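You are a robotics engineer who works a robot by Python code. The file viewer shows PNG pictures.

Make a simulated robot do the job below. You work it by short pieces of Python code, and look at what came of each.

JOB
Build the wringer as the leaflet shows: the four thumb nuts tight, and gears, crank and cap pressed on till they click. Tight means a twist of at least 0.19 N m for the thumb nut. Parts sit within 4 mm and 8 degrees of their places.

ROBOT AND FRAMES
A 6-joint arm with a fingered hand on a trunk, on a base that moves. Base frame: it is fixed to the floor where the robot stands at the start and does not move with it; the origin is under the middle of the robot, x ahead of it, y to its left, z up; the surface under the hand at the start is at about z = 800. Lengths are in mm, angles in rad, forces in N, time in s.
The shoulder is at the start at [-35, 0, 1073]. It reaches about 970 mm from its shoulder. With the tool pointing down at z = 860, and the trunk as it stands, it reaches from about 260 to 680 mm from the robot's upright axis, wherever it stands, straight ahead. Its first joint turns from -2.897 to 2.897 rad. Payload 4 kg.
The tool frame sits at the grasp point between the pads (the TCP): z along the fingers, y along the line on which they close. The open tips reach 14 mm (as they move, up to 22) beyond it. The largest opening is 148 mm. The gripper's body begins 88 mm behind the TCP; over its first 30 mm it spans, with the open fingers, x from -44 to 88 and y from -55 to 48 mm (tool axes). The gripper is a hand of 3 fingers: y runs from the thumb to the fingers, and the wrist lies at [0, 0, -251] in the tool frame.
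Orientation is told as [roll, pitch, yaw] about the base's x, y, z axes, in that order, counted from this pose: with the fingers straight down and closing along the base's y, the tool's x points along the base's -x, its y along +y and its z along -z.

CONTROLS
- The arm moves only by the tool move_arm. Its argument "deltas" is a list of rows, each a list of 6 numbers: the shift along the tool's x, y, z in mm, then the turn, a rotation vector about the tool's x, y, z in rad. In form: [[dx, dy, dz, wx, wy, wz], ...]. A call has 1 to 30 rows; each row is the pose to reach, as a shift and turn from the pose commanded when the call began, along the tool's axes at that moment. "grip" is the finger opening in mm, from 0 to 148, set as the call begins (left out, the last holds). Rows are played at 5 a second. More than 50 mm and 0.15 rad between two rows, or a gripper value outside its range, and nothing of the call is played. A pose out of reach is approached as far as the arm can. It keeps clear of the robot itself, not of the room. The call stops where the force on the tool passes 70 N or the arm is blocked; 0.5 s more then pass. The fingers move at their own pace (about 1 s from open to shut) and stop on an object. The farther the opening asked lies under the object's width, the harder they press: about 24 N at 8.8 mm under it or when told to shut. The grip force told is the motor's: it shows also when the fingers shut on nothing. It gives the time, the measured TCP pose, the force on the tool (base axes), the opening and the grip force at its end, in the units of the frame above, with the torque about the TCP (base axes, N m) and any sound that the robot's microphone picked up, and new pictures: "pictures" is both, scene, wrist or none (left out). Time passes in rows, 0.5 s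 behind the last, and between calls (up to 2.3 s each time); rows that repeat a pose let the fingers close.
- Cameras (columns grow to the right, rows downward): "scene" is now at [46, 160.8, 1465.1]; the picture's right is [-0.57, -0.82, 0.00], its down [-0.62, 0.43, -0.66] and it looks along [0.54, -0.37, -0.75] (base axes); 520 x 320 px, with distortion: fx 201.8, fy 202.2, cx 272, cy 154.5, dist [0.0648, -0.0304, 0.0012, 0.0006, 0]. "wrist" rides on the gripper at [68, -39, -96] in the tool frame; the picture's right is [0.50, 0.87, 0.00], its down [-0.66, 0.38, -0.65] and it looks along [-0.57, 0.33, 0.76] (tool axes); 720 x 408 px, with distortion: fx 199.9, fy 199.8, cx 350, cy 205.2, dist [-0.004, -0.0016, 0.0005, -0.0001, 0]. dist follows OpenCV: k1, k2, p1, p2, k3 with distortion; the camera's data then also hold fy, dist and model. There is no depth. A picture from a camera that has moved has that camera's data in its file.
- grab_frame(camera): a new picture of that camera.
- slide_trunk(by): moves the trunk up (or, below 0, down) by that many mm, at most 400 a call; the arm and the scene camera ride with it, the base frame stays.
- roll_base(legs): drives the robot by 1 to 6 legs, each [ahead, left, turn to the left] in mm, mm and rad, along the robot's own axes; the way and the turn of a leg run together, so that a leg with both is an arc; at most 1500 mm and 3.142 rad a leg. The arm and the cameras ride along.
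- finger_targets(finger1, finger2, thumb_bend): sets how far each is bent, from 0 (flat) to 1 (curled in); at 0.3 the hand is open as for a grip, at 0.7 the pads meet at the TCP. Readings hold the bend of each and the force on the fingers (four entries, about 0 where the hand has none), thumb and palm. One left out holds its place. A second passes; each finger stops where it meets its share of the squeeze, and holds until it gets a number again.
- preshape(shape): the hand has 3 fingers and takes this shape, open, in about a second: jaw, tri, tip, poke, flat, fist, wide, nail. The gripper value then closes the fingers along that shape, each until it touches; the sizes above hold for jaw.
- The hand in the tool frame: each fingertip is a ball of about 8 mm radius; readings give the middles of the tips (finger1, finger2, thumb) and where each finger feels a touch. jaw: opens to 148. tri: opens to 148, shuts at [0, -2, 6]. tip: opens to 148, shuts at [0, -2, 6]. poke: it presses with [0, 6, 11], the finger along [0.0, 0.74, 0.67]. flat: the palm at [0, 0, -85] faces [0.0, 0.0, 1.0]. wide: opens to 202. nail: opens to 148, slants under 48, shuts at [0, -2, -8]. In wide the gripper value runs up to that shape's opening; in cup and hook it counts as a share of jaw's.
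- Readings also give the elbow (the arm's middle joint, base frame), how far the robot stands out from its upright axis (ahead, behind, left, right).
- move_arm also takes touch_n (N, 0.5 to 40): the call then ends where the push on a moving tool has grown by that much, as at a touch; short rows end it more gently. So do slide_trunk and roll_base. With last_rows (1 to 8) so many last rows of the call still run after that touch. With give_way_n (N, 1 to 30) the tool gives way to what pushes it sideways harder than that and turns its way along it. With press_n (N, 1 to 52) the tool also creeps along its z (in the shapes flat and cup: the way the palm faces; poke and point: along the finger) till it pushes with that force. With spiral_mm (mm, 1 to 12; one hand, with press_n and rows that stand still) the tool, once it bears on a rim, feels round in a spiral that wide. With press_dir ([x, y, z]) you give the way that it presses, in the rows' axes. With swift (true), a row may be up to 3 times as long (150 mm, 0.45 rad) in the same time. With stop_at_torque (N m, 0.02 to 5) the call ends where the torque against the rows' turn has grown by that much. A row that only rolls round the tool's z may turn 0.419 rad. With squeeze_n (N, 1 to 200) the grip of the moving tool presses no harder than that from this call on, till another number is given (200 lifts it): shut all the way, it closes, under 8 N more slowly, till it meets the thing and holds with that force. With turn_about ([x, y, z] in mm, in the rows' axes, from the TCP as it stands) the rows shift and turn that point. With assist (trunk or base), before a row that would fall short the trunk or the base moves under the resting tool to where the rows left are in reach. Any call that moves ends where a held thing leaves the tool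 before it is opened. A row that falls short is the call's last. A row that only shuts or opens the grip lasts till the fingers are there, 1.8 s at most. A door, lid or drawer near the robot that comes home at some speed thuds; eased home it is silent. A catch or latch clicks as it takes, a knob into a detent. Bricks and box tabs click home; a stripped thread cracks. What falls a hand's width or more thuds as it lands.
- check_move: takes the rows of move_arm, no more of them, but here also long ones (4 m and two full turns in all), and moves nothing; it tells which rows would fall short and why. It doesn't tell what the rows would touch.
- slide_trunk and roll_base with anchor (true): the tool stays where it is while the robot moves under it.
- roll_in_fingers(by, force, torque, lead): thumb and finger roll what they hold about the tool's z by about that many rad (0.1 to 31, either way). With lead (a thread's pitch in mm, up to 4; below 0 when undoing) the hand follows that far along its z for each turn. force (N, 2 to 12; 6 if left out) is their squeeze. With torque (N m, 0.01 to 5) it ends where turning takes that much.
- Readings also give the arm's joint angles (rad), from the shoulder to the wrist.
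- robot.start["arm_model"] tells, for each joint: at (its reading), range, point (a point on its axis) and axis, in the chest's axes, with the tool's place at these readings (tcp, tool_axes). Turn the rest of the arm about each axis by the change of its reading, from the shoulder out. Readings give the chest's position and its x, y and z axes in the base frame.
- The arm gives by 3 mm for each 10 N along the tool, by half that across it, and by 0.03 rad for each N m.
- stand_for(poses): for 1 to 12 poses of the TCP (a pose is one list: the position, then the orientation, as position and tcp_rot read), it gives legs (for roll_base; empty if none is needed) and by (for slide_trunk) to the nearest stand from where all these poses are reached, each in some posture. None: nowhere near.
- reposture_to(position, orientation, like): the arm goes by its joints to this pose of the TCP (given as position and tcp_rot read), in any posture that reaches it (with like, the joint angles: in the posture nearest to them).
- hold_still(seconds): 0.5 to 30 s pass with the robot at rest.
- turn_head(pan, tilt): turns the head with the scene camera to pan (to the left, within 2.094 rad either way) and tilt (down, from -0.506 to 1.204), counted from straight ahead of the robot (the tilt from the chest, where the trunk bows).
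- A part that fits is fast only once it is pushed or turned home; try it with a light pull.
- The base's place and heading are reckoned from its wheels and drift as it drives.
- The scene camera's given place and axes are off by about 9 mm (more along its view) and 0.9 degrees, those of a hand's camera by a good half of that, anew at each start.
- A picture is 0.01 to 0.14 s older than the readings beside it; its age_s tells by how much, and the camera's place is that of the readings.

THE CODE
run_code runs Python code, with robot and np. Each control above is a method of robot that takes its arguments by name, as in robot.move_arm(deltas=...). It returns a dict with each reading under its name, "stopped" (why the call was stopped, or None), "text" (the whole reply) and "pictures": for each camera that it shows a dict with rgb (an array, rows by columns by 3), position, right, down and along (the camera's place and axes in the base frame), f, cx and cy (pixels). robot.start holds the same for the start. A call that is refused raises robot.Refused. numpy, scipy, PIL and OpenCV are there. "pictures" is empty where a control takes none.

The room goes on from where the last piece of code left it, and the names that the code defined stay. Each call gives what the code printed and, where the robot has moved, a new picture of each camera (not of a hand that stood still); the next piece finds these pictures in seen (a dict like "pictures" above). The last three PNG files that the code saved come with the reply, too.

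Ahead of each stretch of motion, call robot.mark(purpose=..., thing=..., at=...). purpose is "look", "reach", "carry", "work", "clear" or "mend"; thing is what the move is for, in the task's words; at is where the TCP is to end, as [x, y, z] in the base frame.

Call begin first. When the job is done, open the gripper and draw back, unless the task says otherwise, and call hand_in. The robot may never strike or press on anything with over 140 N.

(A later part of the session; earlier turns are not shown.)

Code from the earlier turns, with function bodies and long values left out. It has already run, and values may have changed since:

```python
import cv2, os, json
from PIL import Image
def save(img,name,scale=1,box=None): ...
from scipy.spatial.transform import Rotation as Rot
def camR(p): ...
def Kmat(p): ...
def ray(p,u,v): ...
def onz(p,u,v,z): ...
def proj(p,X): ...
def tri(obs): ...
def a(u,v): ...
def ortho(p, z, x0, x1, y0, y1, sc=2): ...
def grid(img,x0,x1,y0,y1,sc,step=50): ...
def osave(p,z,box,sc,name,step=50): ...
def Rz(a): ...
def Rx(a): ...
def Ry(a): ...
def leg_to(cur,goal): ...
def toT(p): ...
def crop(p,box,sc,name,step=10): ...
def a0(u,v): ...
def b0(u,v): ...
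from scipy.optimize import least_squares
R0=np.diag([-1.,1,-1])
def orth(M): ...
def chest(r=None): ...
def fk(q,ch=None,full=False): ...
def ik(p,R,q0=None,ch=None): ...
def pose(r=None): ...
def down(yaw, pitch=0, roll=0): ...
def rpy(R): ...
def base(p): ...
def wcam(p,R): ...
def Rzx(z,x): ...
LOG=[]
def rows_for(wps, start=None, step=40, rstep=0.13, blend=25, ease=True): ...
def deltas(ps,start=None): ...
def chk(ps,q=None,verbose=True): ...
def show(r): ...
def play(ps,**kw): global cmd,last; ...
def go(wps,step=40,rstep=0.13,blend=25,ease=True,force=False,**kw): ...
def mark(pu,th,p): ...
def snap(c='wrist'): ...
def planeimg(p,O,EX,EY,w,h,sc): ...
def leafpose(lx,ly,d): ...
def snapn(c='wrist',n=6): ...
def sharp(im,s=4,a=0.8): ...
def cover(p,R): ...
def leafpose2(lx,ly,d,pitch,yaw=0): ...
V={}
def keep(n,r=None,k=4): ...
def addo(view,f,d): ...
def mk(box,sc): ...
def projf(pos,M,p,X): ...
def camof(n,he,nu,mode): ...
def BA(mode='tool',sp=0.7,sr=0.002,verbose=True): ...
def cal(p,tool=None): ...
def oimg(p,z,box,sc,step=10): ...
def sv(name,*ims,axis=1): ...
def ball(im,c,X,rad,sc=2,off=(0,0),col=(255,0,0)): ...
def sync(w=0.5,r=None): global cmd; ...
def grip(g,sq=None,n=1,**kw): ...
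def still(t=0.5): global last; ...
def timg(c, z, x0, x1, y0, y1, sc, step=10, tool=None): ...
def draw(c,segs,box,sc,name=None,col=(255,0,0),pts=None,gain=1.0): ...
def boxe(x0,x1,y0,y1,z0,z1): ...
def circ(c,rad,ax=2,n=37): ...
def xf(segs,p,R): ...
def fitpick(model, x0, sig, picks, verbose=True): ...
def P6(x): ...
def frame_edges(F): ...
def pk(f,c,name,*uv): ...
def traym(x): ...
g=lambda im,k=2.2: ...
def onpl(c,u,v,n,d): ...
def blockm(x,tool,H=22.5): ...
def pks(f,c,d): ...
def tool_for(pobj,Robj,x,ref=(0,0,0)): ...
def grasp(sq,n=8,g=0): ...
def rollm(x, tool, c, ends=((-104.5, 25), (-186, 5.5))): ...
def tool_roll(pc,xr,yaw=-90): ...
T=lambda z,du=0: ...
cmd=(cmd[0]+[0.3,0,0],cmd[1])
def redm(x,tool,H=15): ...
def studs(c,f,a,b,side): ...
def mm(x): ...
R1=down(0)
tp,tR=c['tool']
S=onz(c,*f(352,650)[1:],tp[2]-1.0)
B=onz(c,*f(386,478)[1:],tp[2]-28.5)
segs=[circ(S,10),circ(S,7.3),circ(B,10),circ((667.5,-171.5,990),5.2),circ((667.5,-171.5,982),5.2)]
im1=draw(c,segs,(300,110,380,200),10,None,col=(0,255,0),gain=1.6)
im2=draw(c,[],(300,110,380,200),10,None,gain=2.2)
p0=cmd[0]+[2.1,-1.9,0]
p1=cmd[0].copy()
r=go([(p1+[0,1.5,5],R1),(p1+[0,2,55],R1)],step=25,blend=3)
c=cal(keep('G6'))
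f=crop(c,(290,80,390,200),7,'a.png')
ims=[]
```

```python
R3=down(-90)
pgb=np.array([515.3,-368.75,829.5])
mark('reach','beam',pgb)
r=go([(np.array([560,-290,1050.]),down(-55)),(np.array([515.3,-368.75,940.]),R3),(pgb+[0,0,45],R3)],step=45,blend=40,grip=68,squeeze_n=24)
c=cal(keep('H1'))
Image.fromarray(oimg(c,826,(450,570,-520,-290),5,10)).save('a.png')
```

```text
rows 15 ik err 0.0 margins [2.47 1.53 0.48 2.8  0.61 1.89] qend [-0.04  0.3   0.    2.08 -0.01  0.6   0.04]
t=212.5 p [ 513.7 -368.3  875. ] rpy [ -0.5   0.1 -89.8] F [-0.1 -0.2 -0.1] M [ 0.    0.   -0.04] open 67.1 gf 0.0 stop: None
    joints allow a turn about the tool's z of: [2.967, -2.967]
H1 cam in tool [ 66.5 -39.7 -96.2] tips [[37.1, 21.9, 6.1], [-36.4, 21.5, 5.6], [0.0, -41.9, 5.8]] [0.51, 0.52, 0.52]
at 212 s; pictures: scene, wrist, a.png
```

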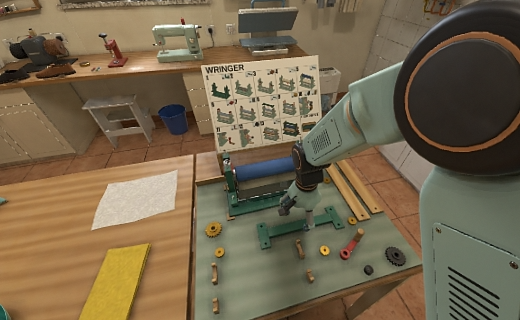

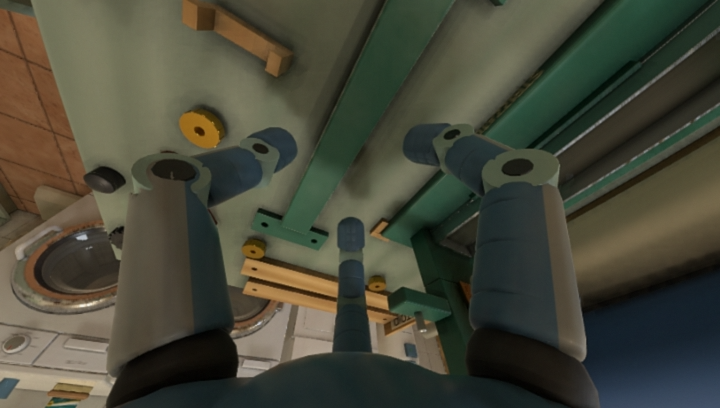

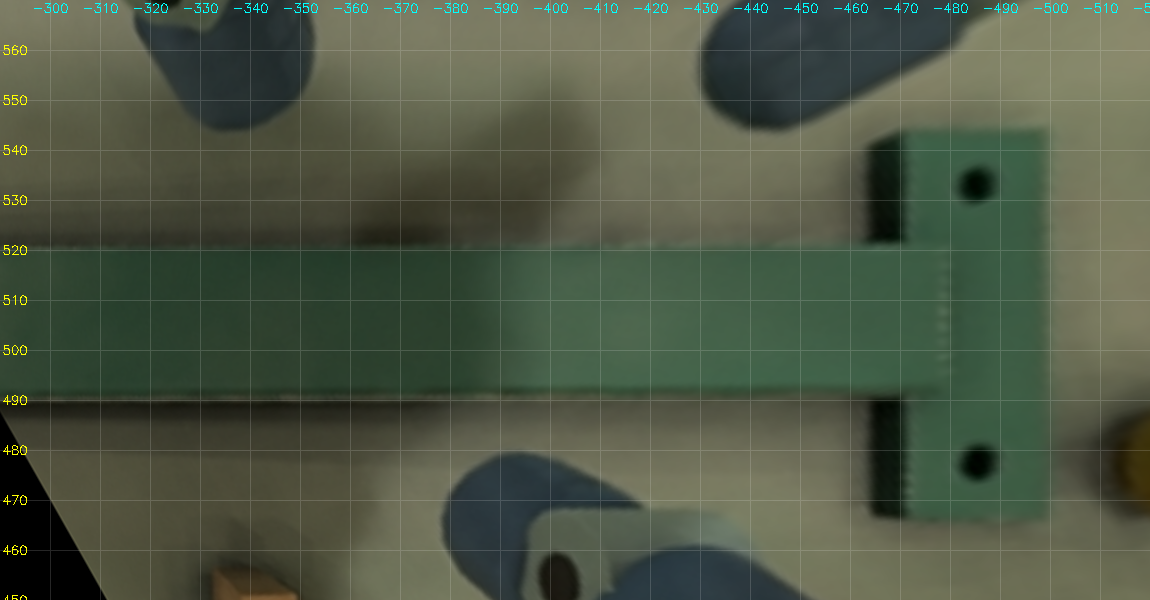

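```python
r=go([(pgb,R3)],step=20)
keep('H2')
r=grasp(20,n=8)
c=cal(keep('H3'))
sv('a.png',timg(cal(V['H2']),3.5,-150,80,-60,50,4),timg(c,3.5,-150,80,-60,50,4))
```

```text
rows 4 ik err 0.0 margins [2.82 1.66 0.47 2.85 1.43 2.96] qend [-0.04  0.4   0.    2.09 -0.01  0.48  0.05]
t=213.6 p [ 513.6 -368.8  829.9] rpy [ -0.5   0.1 -89.8] F [ 0.1 -1.5  1.1] M [-0.02  0.02 -0.02] open 67.1 gf 0.0 stop: None
    joints allow a turn about the tool's z of: [2.967, -2.967]
H2 cam in tool [ 66.2 -39.7 -96.2] tips [[37.1, 21.9, 6.1], [-36.4, 21.5, 5.6], [0.0, -41.9, 5.8]] [0.51, 0.52, 0.52]
t=216.1 p [ 515.  -368.8  829.3] rpy [ -0.5   0.1 -89.8] F [1.8 0.1 0.4] M [-0.03  0.06  0.01] open 34.2 gf 20.0 stop: None
    mean force: [0.36, 0.29, 0.07]
    touch: [[4.7, 6.8, 1.8], [-6.0, 7.6, 0.5], [-0.5, -23.9, 5.5]]
    joints allow a turn about the tool's z of: [2.967, -2.967]
   tips [[6.1, 10.8, 1.2], [-7.0, 11.4, 1.0], [0.7, -29.5, 5.5]] ff [13.6, 12.8, 0.1, 0.1, 20.1, 0.0] [0.71, 0.7, 0.58]
H3 cam in tool [ 66.9 -38.8 -95.5] tips [[6.1, 10.8, 1.2], [-7.0, 11.4, 1.0], [0.7, -29.5, 5.5]] [0.71, 0.7, 0.58]
at 216 s; pictures: scene, wrist, a.png
```

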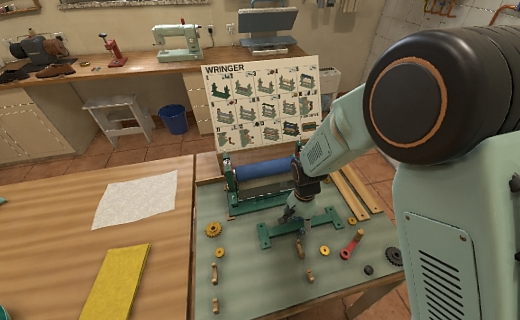

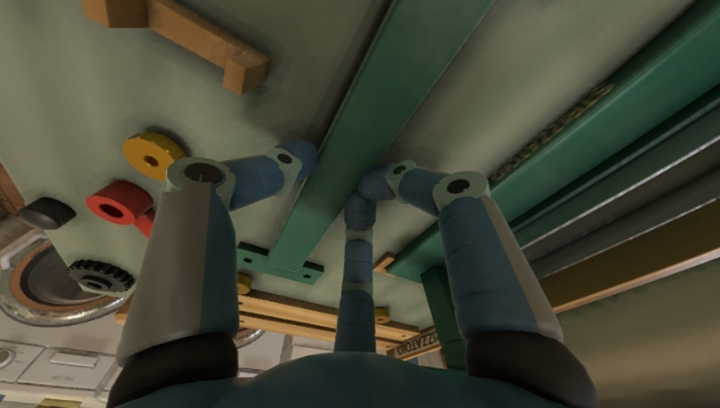

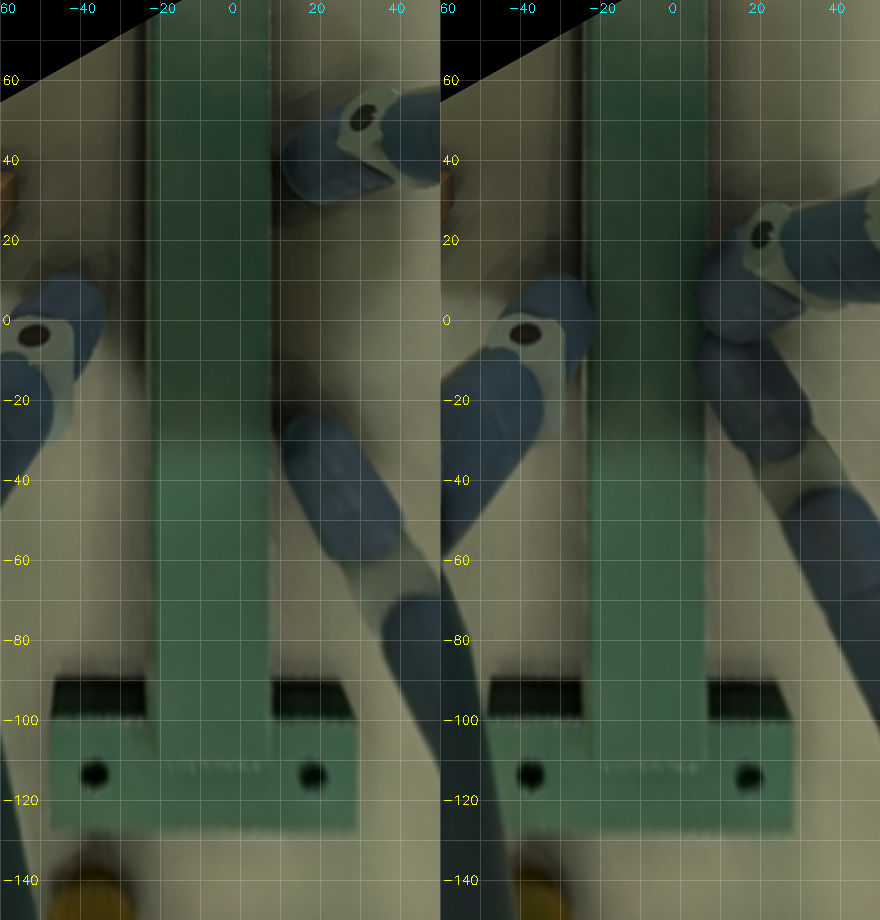

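```python
mark('carry','beam',[676,-295.5,1030])
r=go([(pgb+[0,0,45],R3)],step=15)
r=still(0.5)
c=cal(keep('H4'))
sv('a.png',timg(cal(V['H3']),3.5,-150,80,-60,50,4),timg(c,3.5,-150,80,-60,50,4))
```

```text
rows 4 ik err 0.0 margins [2.82 1.68 0.47 2.85 1.41 2.96] qend [-0.04  0.29  0.    2.08 -0.01  0.59  0.04]
t=217.4 p [ 514.9 -369.7  874.5] rpy [ -0.3   0.1 -89.8] F [ 0.8 -0.1 -6.6] M [-0.05 -0.08  0.02] open 32.9 gf 20.5 stop: None
    touch: [[3.2, 8.3, 6.2], [-4.7, 7.4, 4.9], [-0.2, -23.9, 6.1]]
    joints allow a turn about the tool's z of: [2.967, -2.967]
t=217.9 p [ 514.9 -369.7  874. ] rpy [ -0.3   0.1 -89.8] F [ 0.7  0.4 -7.1] M [ 0.05 -0.07 -0.03] open 32.9 gf 19.8 stop: None
    mean force: [0.14, 0.52, -7.74]
    touch: [[2.8, 8.5, 6.0], [-4.3, 8.1, 6.3], [0.7, -23.7, 6.5]]
   tips [[5.2, 10.7, 1.9], [-7.0, 11.4, 1.0], [0.2, -28.4, 6.4]] ff [15.6, 14.5, 0.1, 0.1, 17.6, 0.1] [0.71, 0.7, 0.58]
H4 cam in tool [ 68.2 -40.4 -96.5] tips [[5.2, 10.7, 1.9], [-7.0, 11.4, 1.0], [0.2, -28.4, 6.4]] [0.71, 0.7, 0.58]
at 218 s; pictures: scene, wrist, a.png
```

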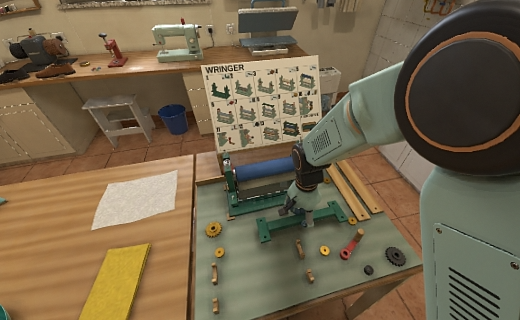

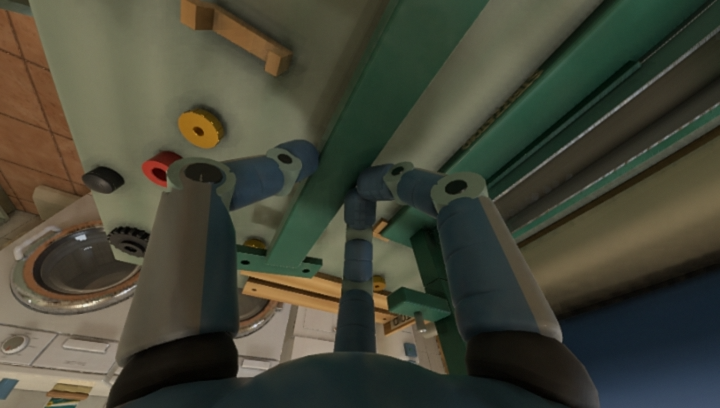

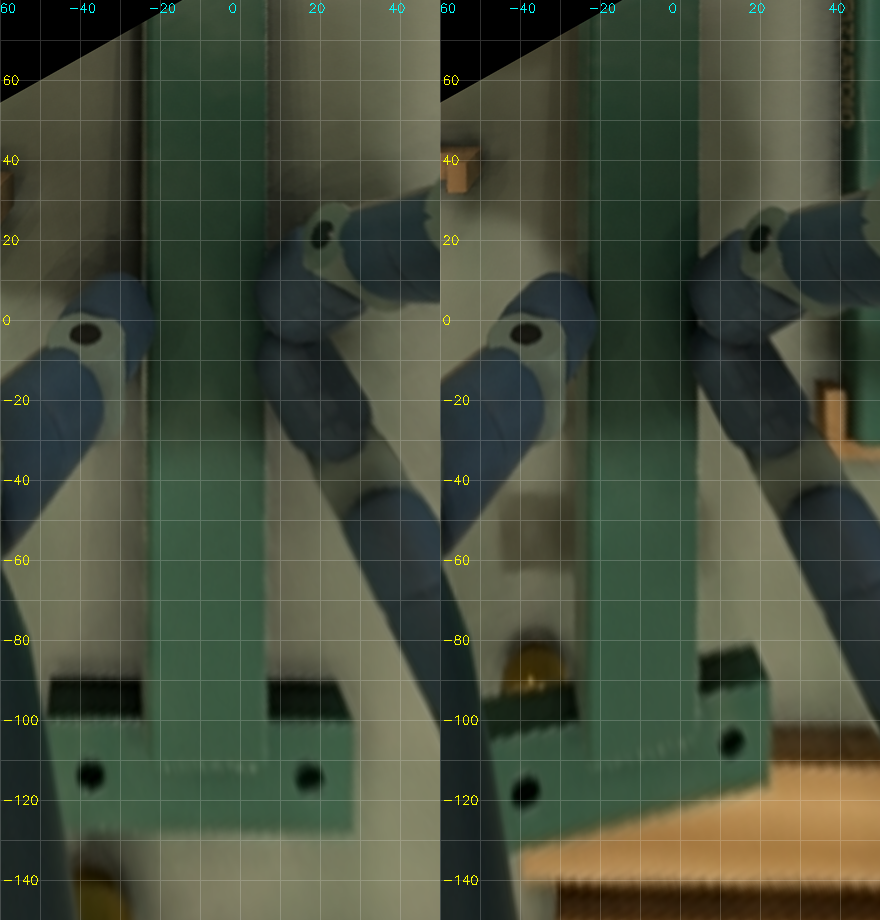

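```python
mark('mend','beam',pgb)
r=go([(pgb+[0,0,1.5],R3)],step=12)
r=grip(52,24,n=3)
c=cal(keep('H5'))
sv('a.png',timg(cal(V['H2']),3.5,-150,80,-60,50,4),timg(c,c['tool'][0][2]-826,-150,80,-60,50,4))
```

```text
rows 5 ik err 0.0 margins [2.82 1.67 0.47 2.85 1.43 2.96] qend [-0.04  0.39  0.    2.09 -0.01  0.49  0.05]
t=219.2 p [ 512.9 -369.4  834. ] rpy [ -0.1   0.2 -89.7] F [-3.4  0.5  0.6] M [ 0.04 -0.22  0.02] open 33.3 gf 20.2 stop: None
    touch: [[1.7, 7.1, 5.4], [-3.5, 7.1, 4.3], [0.4, -26.0, 5.8]]
    joints allow a turn about the tool's z of: [2.967, -2.967]
t=221.8 p [ 513.4 -368.7  835. ] rpy [  0.2   0.1 -89.7] F [-0.1  0.1  0. ] M [ 0.01 -0.   -0.05] open 52.9 gf 0.2 stop: None
    mean force: [-0.28, -0.06, -1.1]
    joints allow a turn about the tool's z of: [2.967, -2.967]
   tips [[28.6, 17.3, 5.1], [-29.3, 17.3, 6.3], [-0.3, -35.5, 5.3]] ff [0.1, 0.0, 0.0, 0.1, 0.1, 0.0] [0.56, 0.56, 0.55]
H5 cam in tool [ 66.4 -39.3 -96. ] tips [[28.6, 17.3, 5.1], [-29.3, 17.3, 6.3], [-0.3, -35.5, 5.3]] [0.56, 0.56, 0.55]
at 222 s; pictures: scene, wrist, a.png
```

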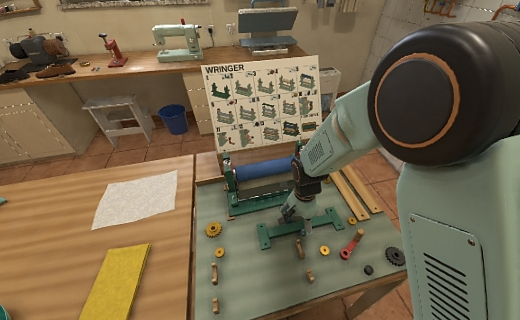

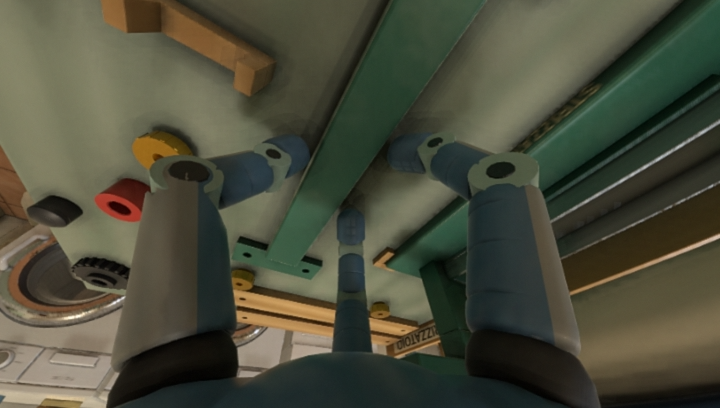

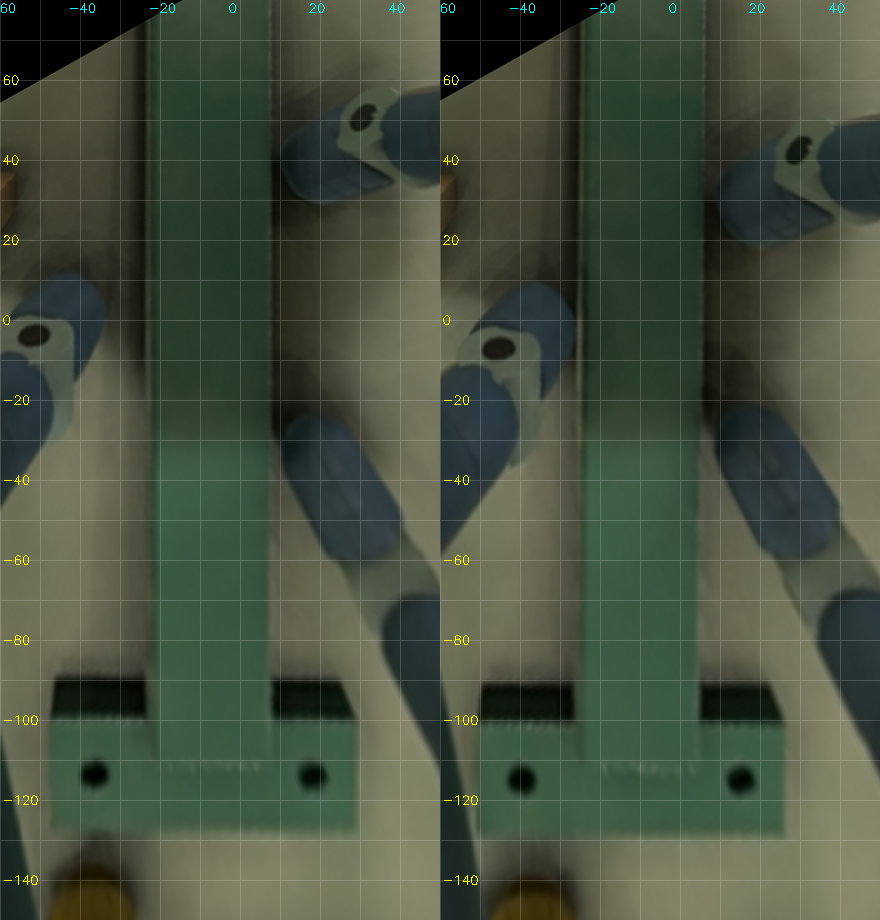

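```python
R4=R3@Rx(np.radians(3.5))
pA=cmd[0]+[-2.2,0,-4];pB=pA+[0,0,-8]
r=go([(pA,R4),(pB,R4)],step=2.5,rstep=.04,blend=1,ease=False,touch_n=2.5)
print(r['fingertips'],r['finger forces'])
c=cal(keep('H6'))
Image.fromarray(timg(c,c['tool'][0][2]-826,-150,80,-60,50,4)).save('a.png')
```

```text
rows 6 ik err 0.0 margins [2.82 1.62 0.49 2.85 1.45 2.96] qend [-0.04  0.44  0.    2.05 -0.01  0.55  0.04]
t=223.1 p [ 513.4 -369.1  828.7] rpy [ -3.5   0.1 -89.6] F [ 1.2 -0.5  0. ] M [-0.01 -0.01  0.01] open 53.4 gf 0.1 stop: stopped in row 4: the force on the tool changed by as much as was asked; the commanded pose now lies on the row's line, as far along as the tool got
    touch: [-, [-27.1, 21.8, 15.1], -]
    joints allow a turn about the tool's z of: [2.967, -2.967]
    stopped in row 4: the force on the tool changed by as much as was asked; the commanded pose now lies on the row's line, as far along as the tool got
[[28.6, 17.3, 5.1], [-30.0, 17.2, 6.4], [-0.4, -33.8, 6.6]] [0.1, 0.3, 0.1, 0.0, 0.0, 0.0]
H6 cam in tool [ 67.2 -40.1 -94. ] tips [[28.6, 17.3, 5.1], [-30.0, 17.2, 6.4], [-0.4, -33.8, 6.6]] [0.56, 0.56, 0.55]
at 223 s; pictures: scene, wrist, a.png
```

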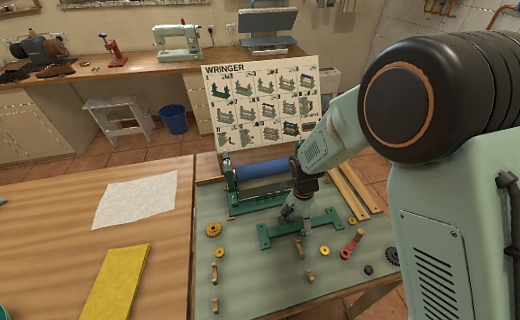

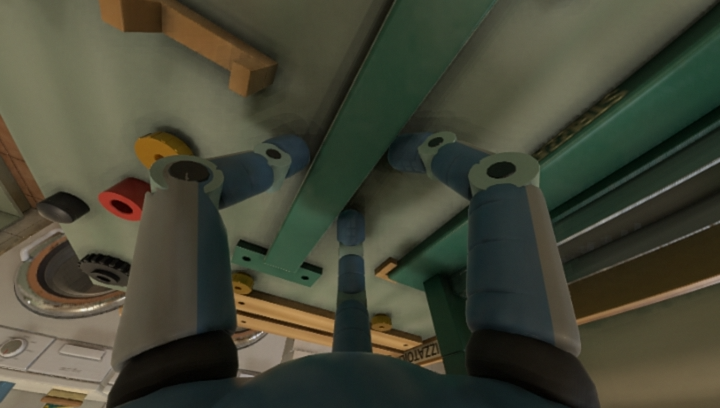

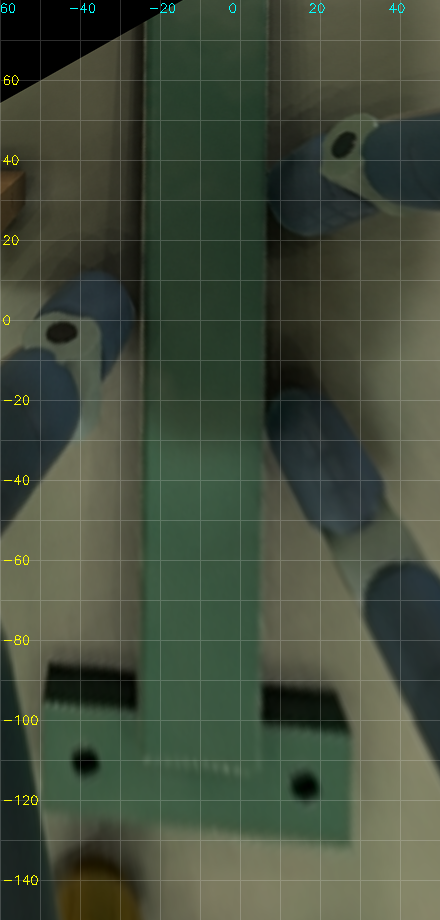

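```python
r=robot.finger_targets(thumb_bend=.7);last=r;LOG.append(r);show(r);print(r['fingertips'],r['finger forces'],r['bend'])
r=still(1.0)
c=cal(keep('H7'))
Image.fromarray(timg(c,c['tool'][0][2]-826,-150,80,-60,50,4)).save('a.png')
```

```text
t=224.3 p [ 510.4 -369.1  831.5] rpy [ -4.1   0.2 -89.7] F [-7.   0.5  7.4] M [-0.    0.34 -0.09] open 37.1 gf 6.3 stop: None
    mean force: [-3.82, -0.8, 4.2]
    touch: [[28.6, 10.8, 6.1], [-29.7, 10.7, 5.6], [-0.3, -22.7, 15.7]]
[[29.1, 18.1, 6.6], [-30.2, 17.9, 5.7], [0.5, -25.0, 12.2]] [0.7, 0.3, 0.0, 0.0, 11.0, 0.1] [0.56, 0.56, 0.68]
t=225.3 p [ 510.4 -369.1  831.5] rpy [ -4.2   0.2 -89.7] F [-8.   0.2  7.2] M [ 0.01  0.29 -0.02] open 37.1 gf 6.3 stop: None
    mean force: [-7.39, -1.61, 7.15]
    touch: [[28.5, 10.9, 5.7], [-30.1, 9.3, 6.2], [-0.3, -22.8, 16.4]]
   tips [[29.1, 18.1, 6.6], [-30.2, 17.9, 5.7], [0.5, -25.0, 12.2]] ff [0.6, 0.4, 0.0, 0.1, 11.1, 0.0] [0.56, 0.56, 0.68]
H7 cam in tool [ 66.8 -42.  -95.3] tips [[29.1, 18.1, 6.6], [-30.2, 17.9, 5.7], [0.5, -25.0, 12.2]] [0.56, 0.56, 0.68]
at 225 s; pictures: scene, wrist, a.png
```

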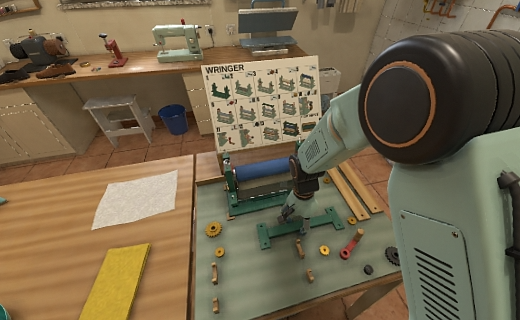

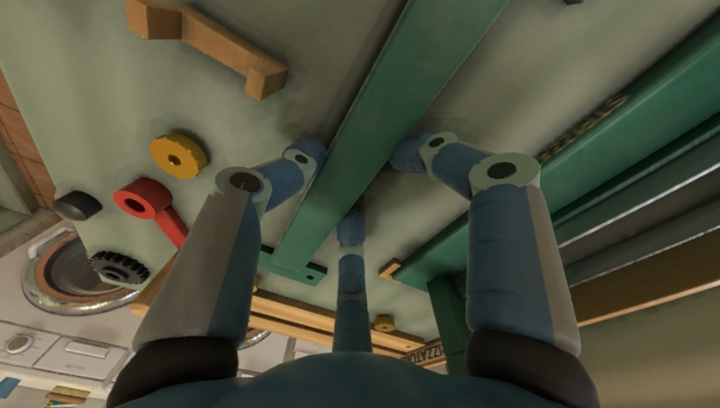

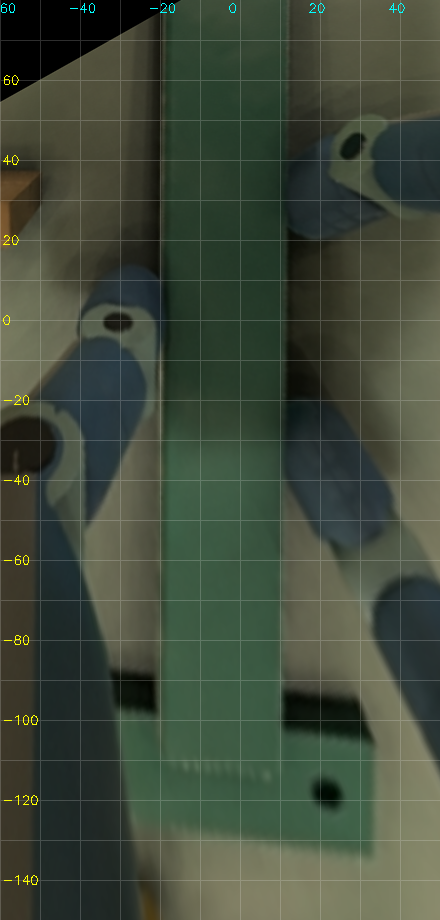

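```python
R4=down(-89.7)@Rx(np.radians(7.5))
r=go([(np.array([511.2,cmd[0][1],830.3]),R4)],step=2.5,rstep=.04,ease=False)
print(r['fingertips'],r['finger forces'],r['bend'])
r=play([cmd],squeeze_n=44)
r=robot.finger_targets(thumb_bend=.8);last=r;LOG.append(r);show(r);print(r['fingertips'],r['finger forces'],r['bend'])
r=still(0.6)
c=cal(keep('H8'))
Image.fromarray(timg(c,c['tool'][0][2]-826,-150,80,-60,50,4,tool=(c['tool'][0],R3))).save('a.png')
```

```text
rows 2 ik err 0.0 margins [2.83 1.61 0.55 2.86 1.34 2.97] qend [-0.03  0.45  0.    1.99 -0.    0.67  0.03]
t=226.0 p [ 508.4 -368.9  830.6] rpy [ -7.9  -0.1 -89.8] F [-3.7  1.9  0.5] M [ 0.02  0.03 -0.05] open 36.4 gf 5.2 stop: None
    touch: [[29.1, 11.7, 6.7], [-29.3, 12.3, 7.5], [-0.3, -18.7, 12.2]]
    joints allow a turn about the tool's z of: [2.967, -2.967]
[[29.1, 18.1, 6.6], [-30.2, 17.9, 5.7], [0.5, -23.0, 11.3]] [1.6, 1.1, 0.0, 0.1, 6.8, 0.0] [0.56, 0.56, 0.68]
t=226.7 p [ 507.5 -368.6  831.1] rpy [ -8.   -0.1 -89.8] F [-4.8  0.6  2.5] M [ 0.    0.11 -0.01] open 36.4 gf 6.0 stop: None
    mean force: [-4.77, -0.49, 2.06]
    touch: [[29.1, 12.4, 7.5], [-30.2, 12.1, 7.3], [0.0, -16.0, 13.0]]
    joints allow a turn about the tool's z of: [2.967, -2.967]
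t=227.7 p [ 507.7 -368.7  830.8] rpy [ -7.8   0.  -89.8] F [-6.4 -0.7  1.7] M [ 0.   -0.03 -0.03] open 35.1 gf 13.1 stop: None
    mean force: [-5.55, -1.37, 2.24]
    touch: [[29.3, 17.3, 8.4], [-28.5, 16.1, 8.1], [0.3, -13.8, 11.7]]
[[29.4, 20.8, 5.7], [-30.3, 21.4, 5.1], [0.2, -18.9, 12.2]] [5.9, 5.2, 0.0, 0.1, 14.7, 0.0] [0.55, 0.55, 0.7]
t=228.3 p [ 507.7 -368.7  830.8] rpy [ -7.7   0.  -89.8] F [-6.3 -0.4  1.3] M [ 0.04 -0.04 -0.02] open 35.1 gf 13.4 stop: None
    mean force: [-5.3, -2.21, 1.56]
    touch: [[28.0, 17.1, 7.8], [-28.8, 15.7, 8.5], [-0.1, -14.3, 12.4]]
   tips [[29.4, 20.8, 5.7], [-30.3, 21.4, 5.1], [0.2, -18.9, 12.2]] ff [5.9, 5.2, 0.0, 0.0, 14.6, 0.0] [0.55, 0.55, 0.7]
H8 cam in tool [ 66.8 -39.7 -94.4] tips [[29.4, 20.8, 5.7], [-30.3, 21.4, 5.1], [0.2, -18.9, 12.2]] [0.55, 0.55, 0.7]
at 228 s; pictures: scene, wrist, a.png
```

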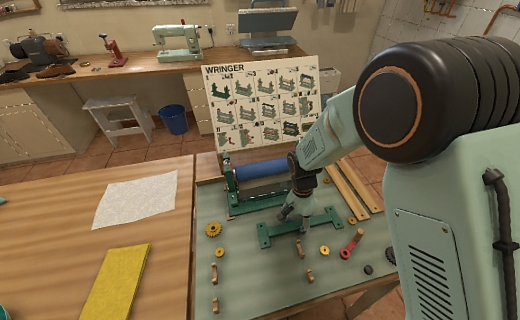

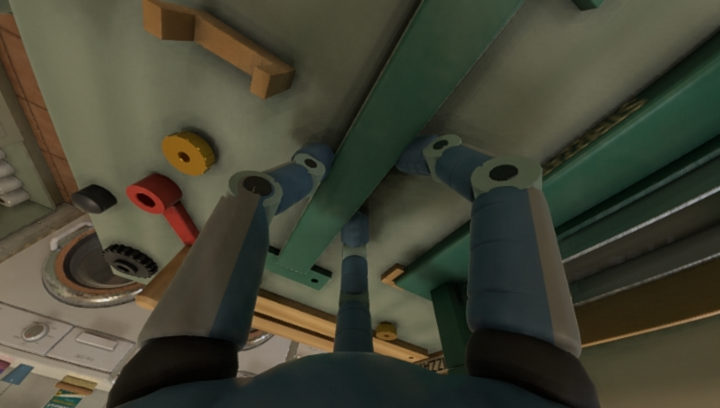

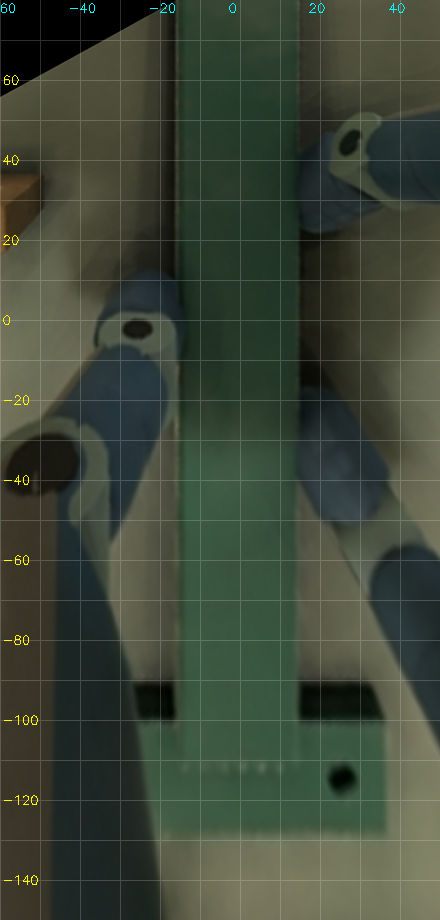

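```python
mark('carry','beam',[668,-295.5,1030])
r=go([(cmd[0]+[-2,0,36],R4)],step=12,squeeze_n=54)
r=still(0.6)
c=cal(keep('H9'))
Image.fromarray(timg(c,4.8,-150,80,-60,50,4,tool=(c['tool'][0],R3))).save('a.png')
```

```text
rows 5 ik err 0.0 margins [2.83 1.62 0.57 2.86 1.26 2.97] qend [-0.04  0.37  0.    1.99 -0.    0.75  0.03]
t=229.7 p [ 508.5 -368.9  865.5] rpy [ -7.6   0.1 -89.7] F [-0.4 -0.3 -7.5] M [-0.03  0.04  0.  ] open 35.2 gf 12.1 stop: None
    touch: [[29.3, 16.6, 7.2], [-30.1, 17.2, 6.9], [0.0, -11.8, 12.0]]
    joints allow a turn about the tool's z of: [2.967, -2.967]
t=230.3 p [ 508.2 -368.9  865.2] rpy [ -7.6   0.1 -89.7] F [ 0.5 -0.1 -7.6] M [-0.    0.02  0.01] open 35.2 gf 12.0 stop: None
    mean force: [0.06, -0.02, -7.42]
    touch: [[29.8, 16.8, 7.2], [-29.7, 16.5, 7.1], [-0.3, -11.9, 11.9]]
   tips [[29.3, 22.4, 6.6], [-29.7, 22.8, 5.9], [-1.1, -16.0, 11.4]] ff [6.2, 6.1, 0.0, 0.0, 12.0, 0.0] [0.54, 0.54, 0.7]
H9 cam in tool [ 67.  -40.1 -95.4] tips [[29.3, 22.4, 6.6], [-29.7, 22.8, 5.9], [-1.1, -16.0, 11.4]] [0.54, 0.54, 0.7]
at 230 s; pictures: scene, wrist, a.png
```

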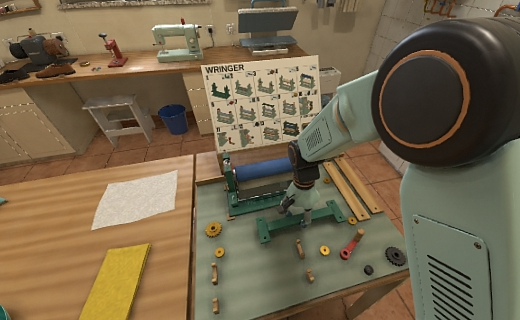

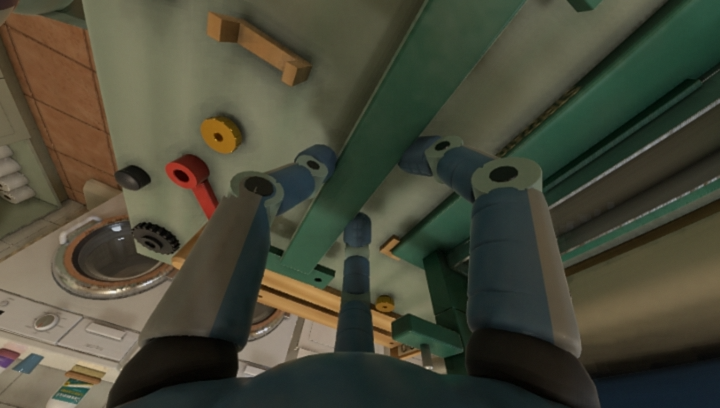

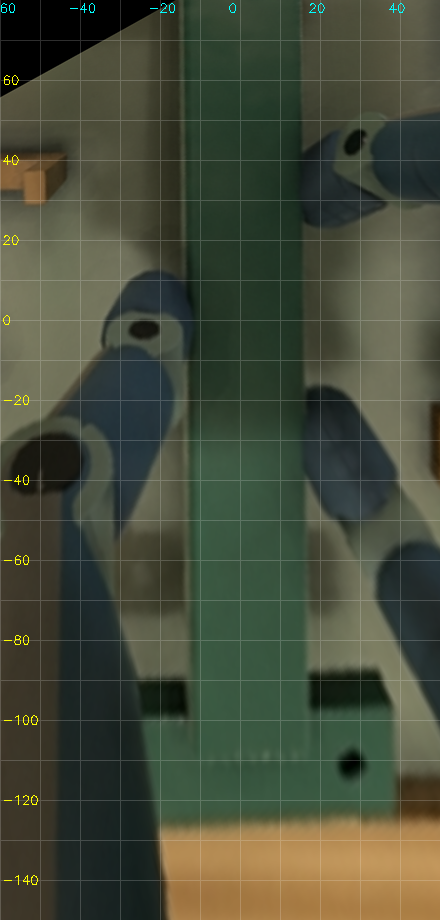

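```python
from scipy.ndimage import map_coordinates, gaussian_filter
def edgepts(c,seg,n=None,w=2.5,thr=2.0):
    seg=np.array(seg,float)
    if len(seg)==2:
        q=proj(c,seg);n=n or int(np.clip(np.linalg.norm(q[1]-q[0])/2.5,3,40));P=np.linspace(seg[0],seg[1],n)
    else: P=seg
    q=proj(c,P);d=np.gradient(q,axis=0);d/=np.linalg.norm(d,axis=1)[:,None];nn=np.c_[-d[:,1],d[:,0]]
    im=c['rgb'].astype(float);s=np.arange(-w-.5,w+.501,.125);out=[]
    for qi,ni,di in zip(q,nn,d):
        if not(3<qi[0]<im.shape[1]-4 and 3<qi[1]<im.shape[0]-4): continue
        pr=0
        for o in(-1,0,1):
            xy=qi+o*di+s[:,None]*ni
            pr=pr+np.stack([map_coordinates(im[...,k],[xy[:,1],xy[:,0]],order=1) for k in range(3)],1)/3
        g_=np.linalg.norm(pr[8:]-pr[:-8],axis=1);ss=s[4:-4];i=np.argmax(g_)
        if g_[i]<thr or i in(0,len(g_)-1): continue
        m_=(g_>0.6*g_[i])&(abs(ss-ss[i])<1.3);out.append(qi+ni*np.sum(ss[m_]*g_[m_])/np.sum(g_[m_]))
    return out
def edgefit(model,x0,sig,use,extra=[],its=(3,2,1.5),verbose=True):
    # use: list of (cam,name)
    x=np.array(x0,float)
    for w in its:
        m_=model(x);picks=list(extra)
        for c_,n in use: picks+=[(c_,n,*q) for q in edgepts(c_,m_[n],w=w)]
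        x0_=np.array(x0,float);sg=np.array(sig,float)
        def res(x):
            m=model(x);o=[];cache={}
            for c_,n,u,v in picks:
                k=(id(c_),n)
                if k not in cache:
                    g_=np.array(m[n],float)
                    if g_.ndim==1: g_=g_[None]
                    elif len(g_)==2: g_=np.linspace(g_[0]-.2*(g_[1]-g_[0]),g_[1]+.2*(g_[1]-g_[0]),12)
                    cache[k]=projf(c_['position'],camR(c_),c_,g_)
                q=cache[k]
                if len(q)==1: o+=list(2*(q[0]-(u,v)))
                else:
                    a_=q[:-1];d=q[1:]-a_;t=np.clip(((np.array([u,v])-a_)*d).sum(1)/(d*d).sum(1),0,1)
                    i=np.argmin(np.linalg.norm(a_+t[:,None]*d-(u,v),axis=1));o.append((d[i,0]*(v-a_[i,1])-d[i,1]*(u-a_[i,0]))/np.linalg.norm(d[i]))
            return np.array(o)
        o=least_squares(lambda y:np.r_[res(x0_+y*sg)/0.5,y],(x-x0_)/sg,loss='soft_l1',f_scale=1.)
        x=x0_+o.x*sg
    sd=np.sqrt(np.diag(np.linalg.inv(o.jac.T@o.jac)))*sg;rr=res(x)
    if verbose:
        print('x',x.round(2),'\nsd',sd.round(2));i=0;d={}
        for c_,n,u,v in picks:
            k=1 if np.array(model(x)[n]).ndim>1 else 2;d.setdefault(n,[]).extend(rr[i:i+k]);i+=k
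        print({n:(len(v),round(float(np.mean(v)),2),round(float(np.std(v)),2)) for n,v in d.items()})
    return x
def beam_edges(hw=14.8,hb=14,hp=7,vi=110.5,vo=139.5,pw=41,ve=116):
    # origin: middle of the underside; u,v,z
    return {'barN':[(-hw,80,hb),(-hw,20,hb)],'barN2':[(-hw,-35,hb),(-hw,-95,hb)],'barF':[(hw,80,hb),(hw,-98,hb)],
     'pin_t':[(18,-vi,hp),(pw-2,-vi,hp)],'pin_b':[(20,-vi,0),(pw-3,-vi,0)],'pinN_t':[(-18,-vi,hp),(-26,-vi,hp)],'pinN_b':[(-18,-vi,0),(-26,-vi,0)],
     'pout':[(-20,-vo,hp),(pw-3,-vo,hp)],'pF':[(pw,-vi-3,hp),(pw,-vo+3,hp)],'pN':[(-pw,-vi-3,hp),(-pw,-vo+3,hp)],
     'hF':circ((29.15,-125,hp),3.8,n=19),'hN':circ((-29.15,-125,hp),3.8,n=19)}
def place(d,x): 
    R_=Rot.from_rotvec(np.radians(x[3:6])).as_matrix();return {k:np.array(v,float)@R_.T+x[:3] for k,v in d.items()}
ims=[]
for n in ['H1','H2','H8']:
    c=cal(V[n]);use=[(c,k) for k in beam_edges() if not(n=='H8' and k in('hN','pN'))]
    x=edgefit(lambda x:place(beam_edges(*x[6:]),x),[506.5,-368.75,812,0,0,0,14.8,14,7,110.5,139.5,41],[3,3,.7,.3,.3,1,1,1,1,2,2,2],use)
    ims.append(draw(c,list(place(beam_edges(*x[6:]),x).values()),(220,150,400,300),4,None,gain=1.8))
sv('a.png',*ims[:2]);sv('b.png',ims[2])
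```

```text
x [ 506.06 -370.28  812.07    0.55    0.14    0.23   13.84   16.86    6.98  109.43  140.02   41.72] 
sd [0.2  0.82 0.63 0.33 0.2  0.07 0.13 1.13 0.32 0.37 0.36 0.29]
{'barN': (35, 0.03, 0.09), 'barN2': (18, -0.15, 0.22), 'barF': (40, -0.0, 0.35), 'pin_t': (7, 0.06, 0.09), 'pin_b': (6, -0.05, 0.07), 'pinN_t': (3, 0.06, 0.08), 'pinN_b': (3, 0.01, 0.11), 'pout': (19, 0.0, 0.06), 'pF': (5, 0.29, 0.05), 'pN': (5, 0.34, 0.38), 'hF': (19, -0.25, 0.18), 'hN': (19, -0.22, 0.12)}
x [ 504.76 -370.79  815.42    1.73   -0.13    0.86   13.8    17.55    6.97  108.77  140.76   41.37] 
sd [0.28 0.85 0.96 0.35 0.15 0.11 0.22 0.86 0.25 0.39 0.38 0.26]
{'barN': (37, 0.13, 0.3), 'barN2': (17, -0.49, 0.59), 'barF': (39, 0.09, 0.43), 'pin_t': (8, 0.05, 0.07), 'pin_b': (7, 0.07, 0.08), 'pinN_t': (3, 0.22, 0.05), 'pinN_b': (3, 0.11, 0.05), 'pout': (22, 0.01, 0.09), 'pF': (5, 0.19, 0.13), 'pN': (5, 0.14, 0.21), 'hF': (19, -0.14, 0.14), 'hN': (19, -0.12, 0.09)}
x [ 506.92 -372.8   812.98    1.29   -0.19    0.28   15.27   13.13    7.18  108.69  140.42   41.08] 
sd [0.4  1.73 1.16 0.32 0.21 0.07 0.3  1.27 0.26 0.46 0.5  0.4 ]
{'barN': (40, 0.12, 0.27), 'barN2': (19, -0.26, 0.56), 'barF': (38, 0.13, 0.46), 'pin_t': (8, -0.01, 0.05), 'pin_b': (6, 0.06, 0.14), 'pinN_t': (3, 0.2, 0.17), 'pinN_b': (3, -0.05, 0.03), 'pout': (21, 0.0, 0.13), 'pF': (5, -0.0, 0.25), 'hF': (19, -0.2, 0.17)}
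at 230 s; pictures: a.png, b.png
```

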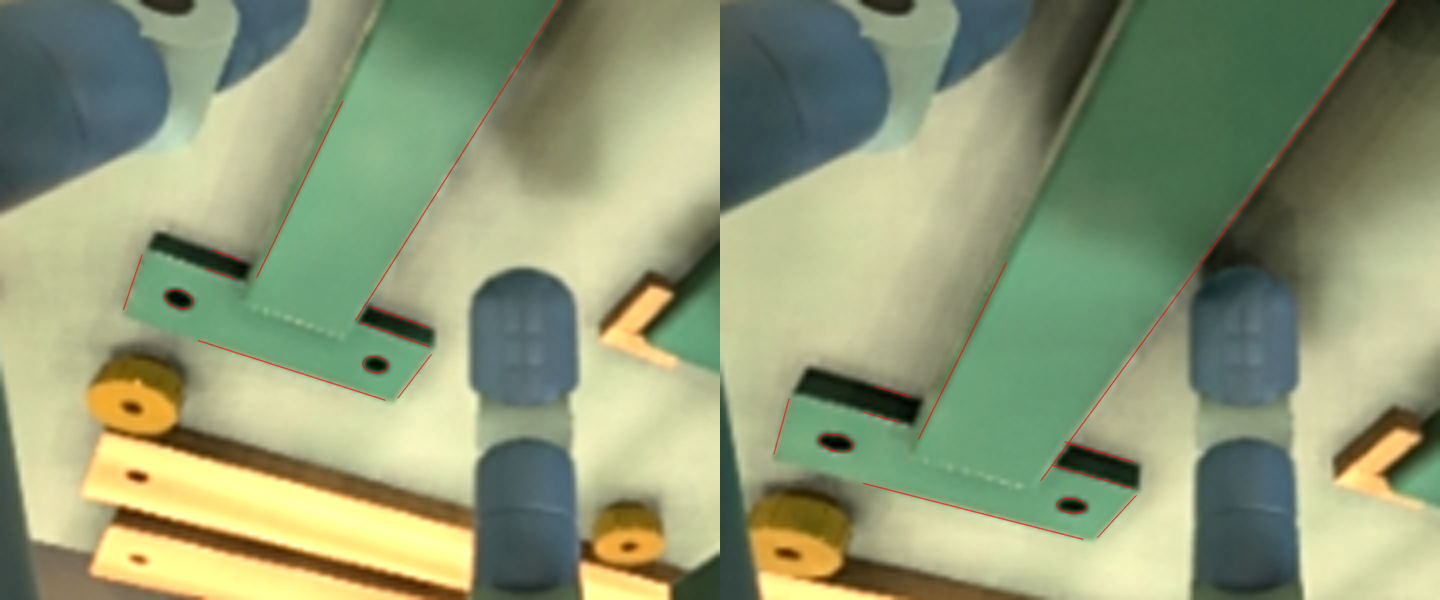

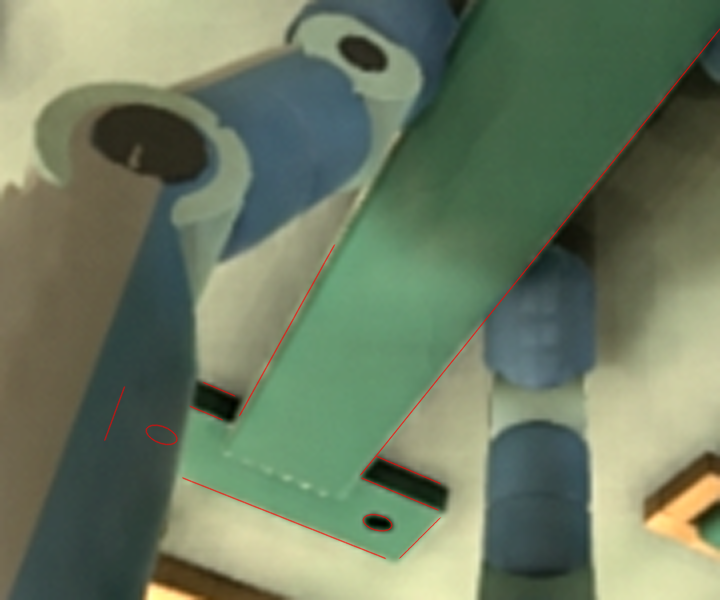

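```python
BE=beam_edges(15.0,14,7,109.3,140.3,41.4);BE['barN2']=[(-15,-45,14),(-15,-95,14)];BE['barN']=[(-15,80,14),(-15,25,14)]
BE['pinN_t']=[(-18,-109.3,7),(-24,-109.3,7)];BE['pinN_b']=[(-18,-109.3,0),(-24,-109.3,0)];BE['pout']=[(-16,-140.3,7),(38,-140.3,7)]
useB=[k for k in BE if k not in('hN','pN')]
ims=[];XB={}
for n,x0,sg in [('H8',[507.5,-369.5,812,0,0,0],[3,1,.5,.2,.2,1]),('H9',[510.5,-369.5,846,0,1,0],[3,1,2,1,3,1])]:
    c=cal(V[n]);x=edgefit(lambda x:place(BE,x),x0,sg,[(c,k) for k in useB],its=(3,2,1.5,1.5));XB[n]=x
    tp,tR=c['tool'];print(n,'beam-tcp',(x[:3]-tp).round(2))
    ims.append(draw(c,list(place(BE,x).values()),(250,0,550,300),2.6,None,gain=1.8))
sv('a.png',*ims)
```

```text
x [ 506.42 -369.86  814.29    1.06   -0.05    0.17] 
sd [0.08 0.59 0.23 0.13 0.15 0.06]
{'barN': (39, 0.1, 0.2), 'barN2': (16, -0.37, 0.65), 'barF': (39, 0.01, 0.5), 'pin_t': (8, -0.01, 0.04), 'pin_b': (7, -0.02, 0.13), 'pinN_t': (3, 0.2, 0.03), 'pinN_b': (3, 0.08, 0.03), 'pout': (20, 0.03, 0.11), 'pF': (5, 0.38, 0.22), 'hF': (19, -0.24, 0.21)}
H8 beam-tcp [ -1.25  -1.12 -16.51]
x [ 509.77 -371.33  843.89   -0.17    1.19    0.6 ] 
sd [0.1  0.66 0.27 0.14 0.24 0.05]
{'barN': (40, -0.02, 0.04), 'barN2': (11, 0.21, 0.33), 'barF': (37, -0.01, 0.46), 'pin_t': (8, 0.18, 0.05), 'pin_b': (6, 0.03, 0.1), 'pinN_t': (3, -0.21, 0.07), 'pinN_b': (3, -0.15, 0.04), 'pout': (20, -0.12, 0.18), 'pF': (5, 0.08, 0.19), 'hF': (19, -0.24, 0.18)}
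H9 beam-tcp [  1.52  -2.41 -21.31]
at 230 s; pictures: a.png
```

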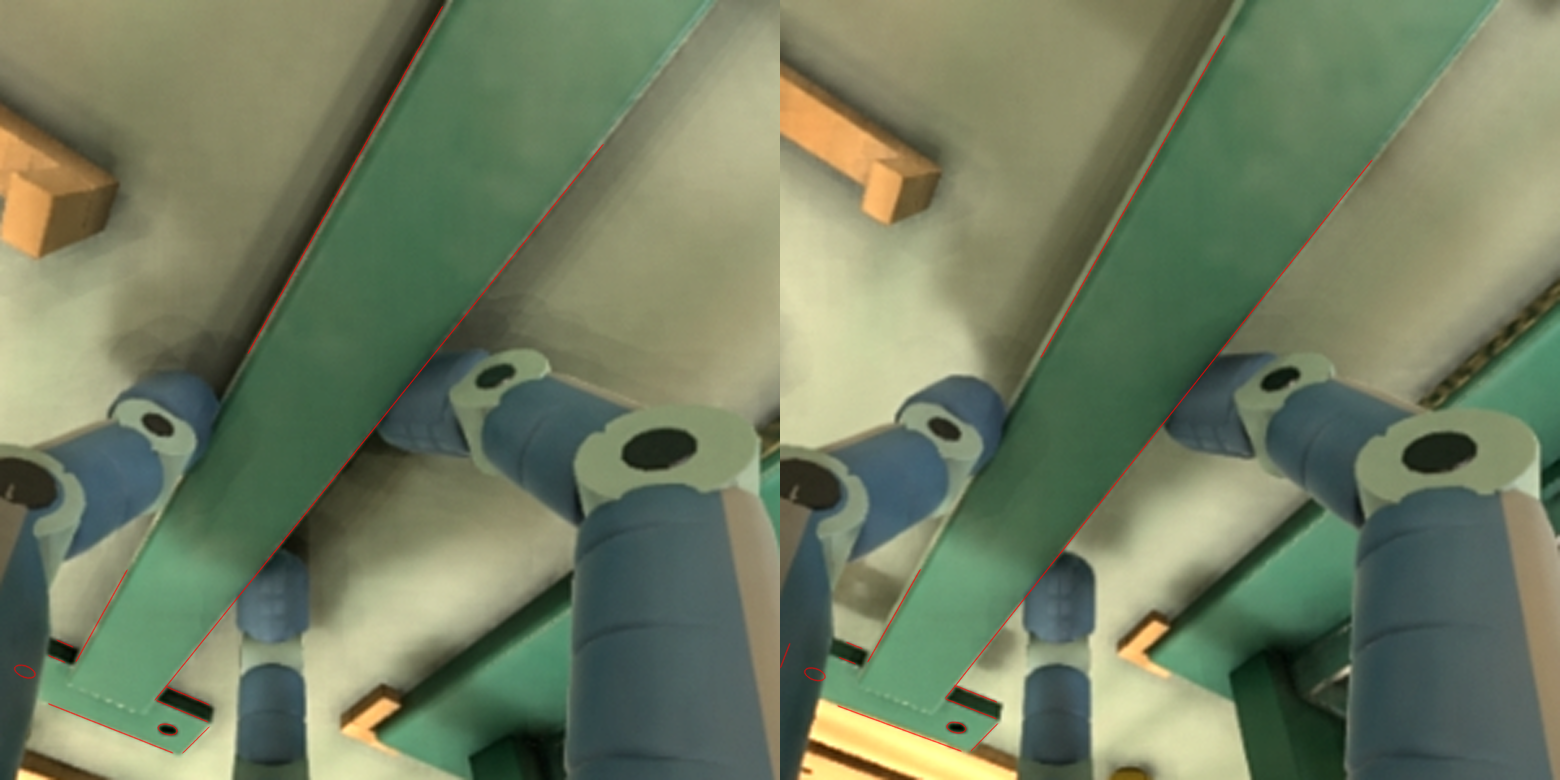

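```python
R5=down(-90.2)@Rx(np.radians(6.3))
ph=np.array([666.8,-295.3,1070.])
r=go([(np.array([515,-350,1000.]),R5),(np.array([555,-310,1078.]),R5),(ph+[-15,0,8],R5),(ph,R5)],step=30,blend=45)
r=still(0.6)
c=cal(keep('H10'))
f=crop(c,(230,190,390,330),6,'a.png')
```

```text
rows 13 ik err 0.0 margins [2.7  1.55 0.58 2.85 0.5  2.84] qend [-0.16  0.51  0.    1.07 -0.01  1.51  0.16]
t=233.5 p [ 667.  -295.9 1069.8] rpy [ -6.5   0.  -90.4] F [-0.4 -0.3 -7. ] M [ 0.    0.04 -0.01] open 35.2 gf 12.3 stop: None
    touch: [[29.6, 16.4, 7.1], [-30.5, 17.5, 6.7], [0.0, -11.6, 11.1]]
    joints allow a turn about the tool's z of: [2.793, -3.142]
t=234.1 p [ 667.1 -295.7 1069.6] rpy [ -6.5   0.  -90.3] F [-0.1  0.  -7.1] M [-0.   -0.01  0.  ] open 35.2 gf 11.8 stop: None
    mean force: [0.0, 0.01, -7.75]
    touch: [[29.5, 17.8, 6.4], [-30.5, 18.2, 6.8], [-0.4, -11.5, 11.0]]
   tips [[29.3, 22.4, 6.6], [-29.7, 22.8, 5.9], [-1.1, -16.0, 11.4]] ff [6.2, 6.0, 0.0, 0.0, 12.2, 0.0] [0.54, 0.54, 0.7]
H10 cam in tool [ 66.9 -40.3 -95.5] tips [[29.3, 22.4, 6.6], [-29.7, 22.8, 5.9], [-1.1, -16.0, 11.4]] [0.54, 0.54, 0.7]
at 234 s; pictures: scene, wrist, a.png
```

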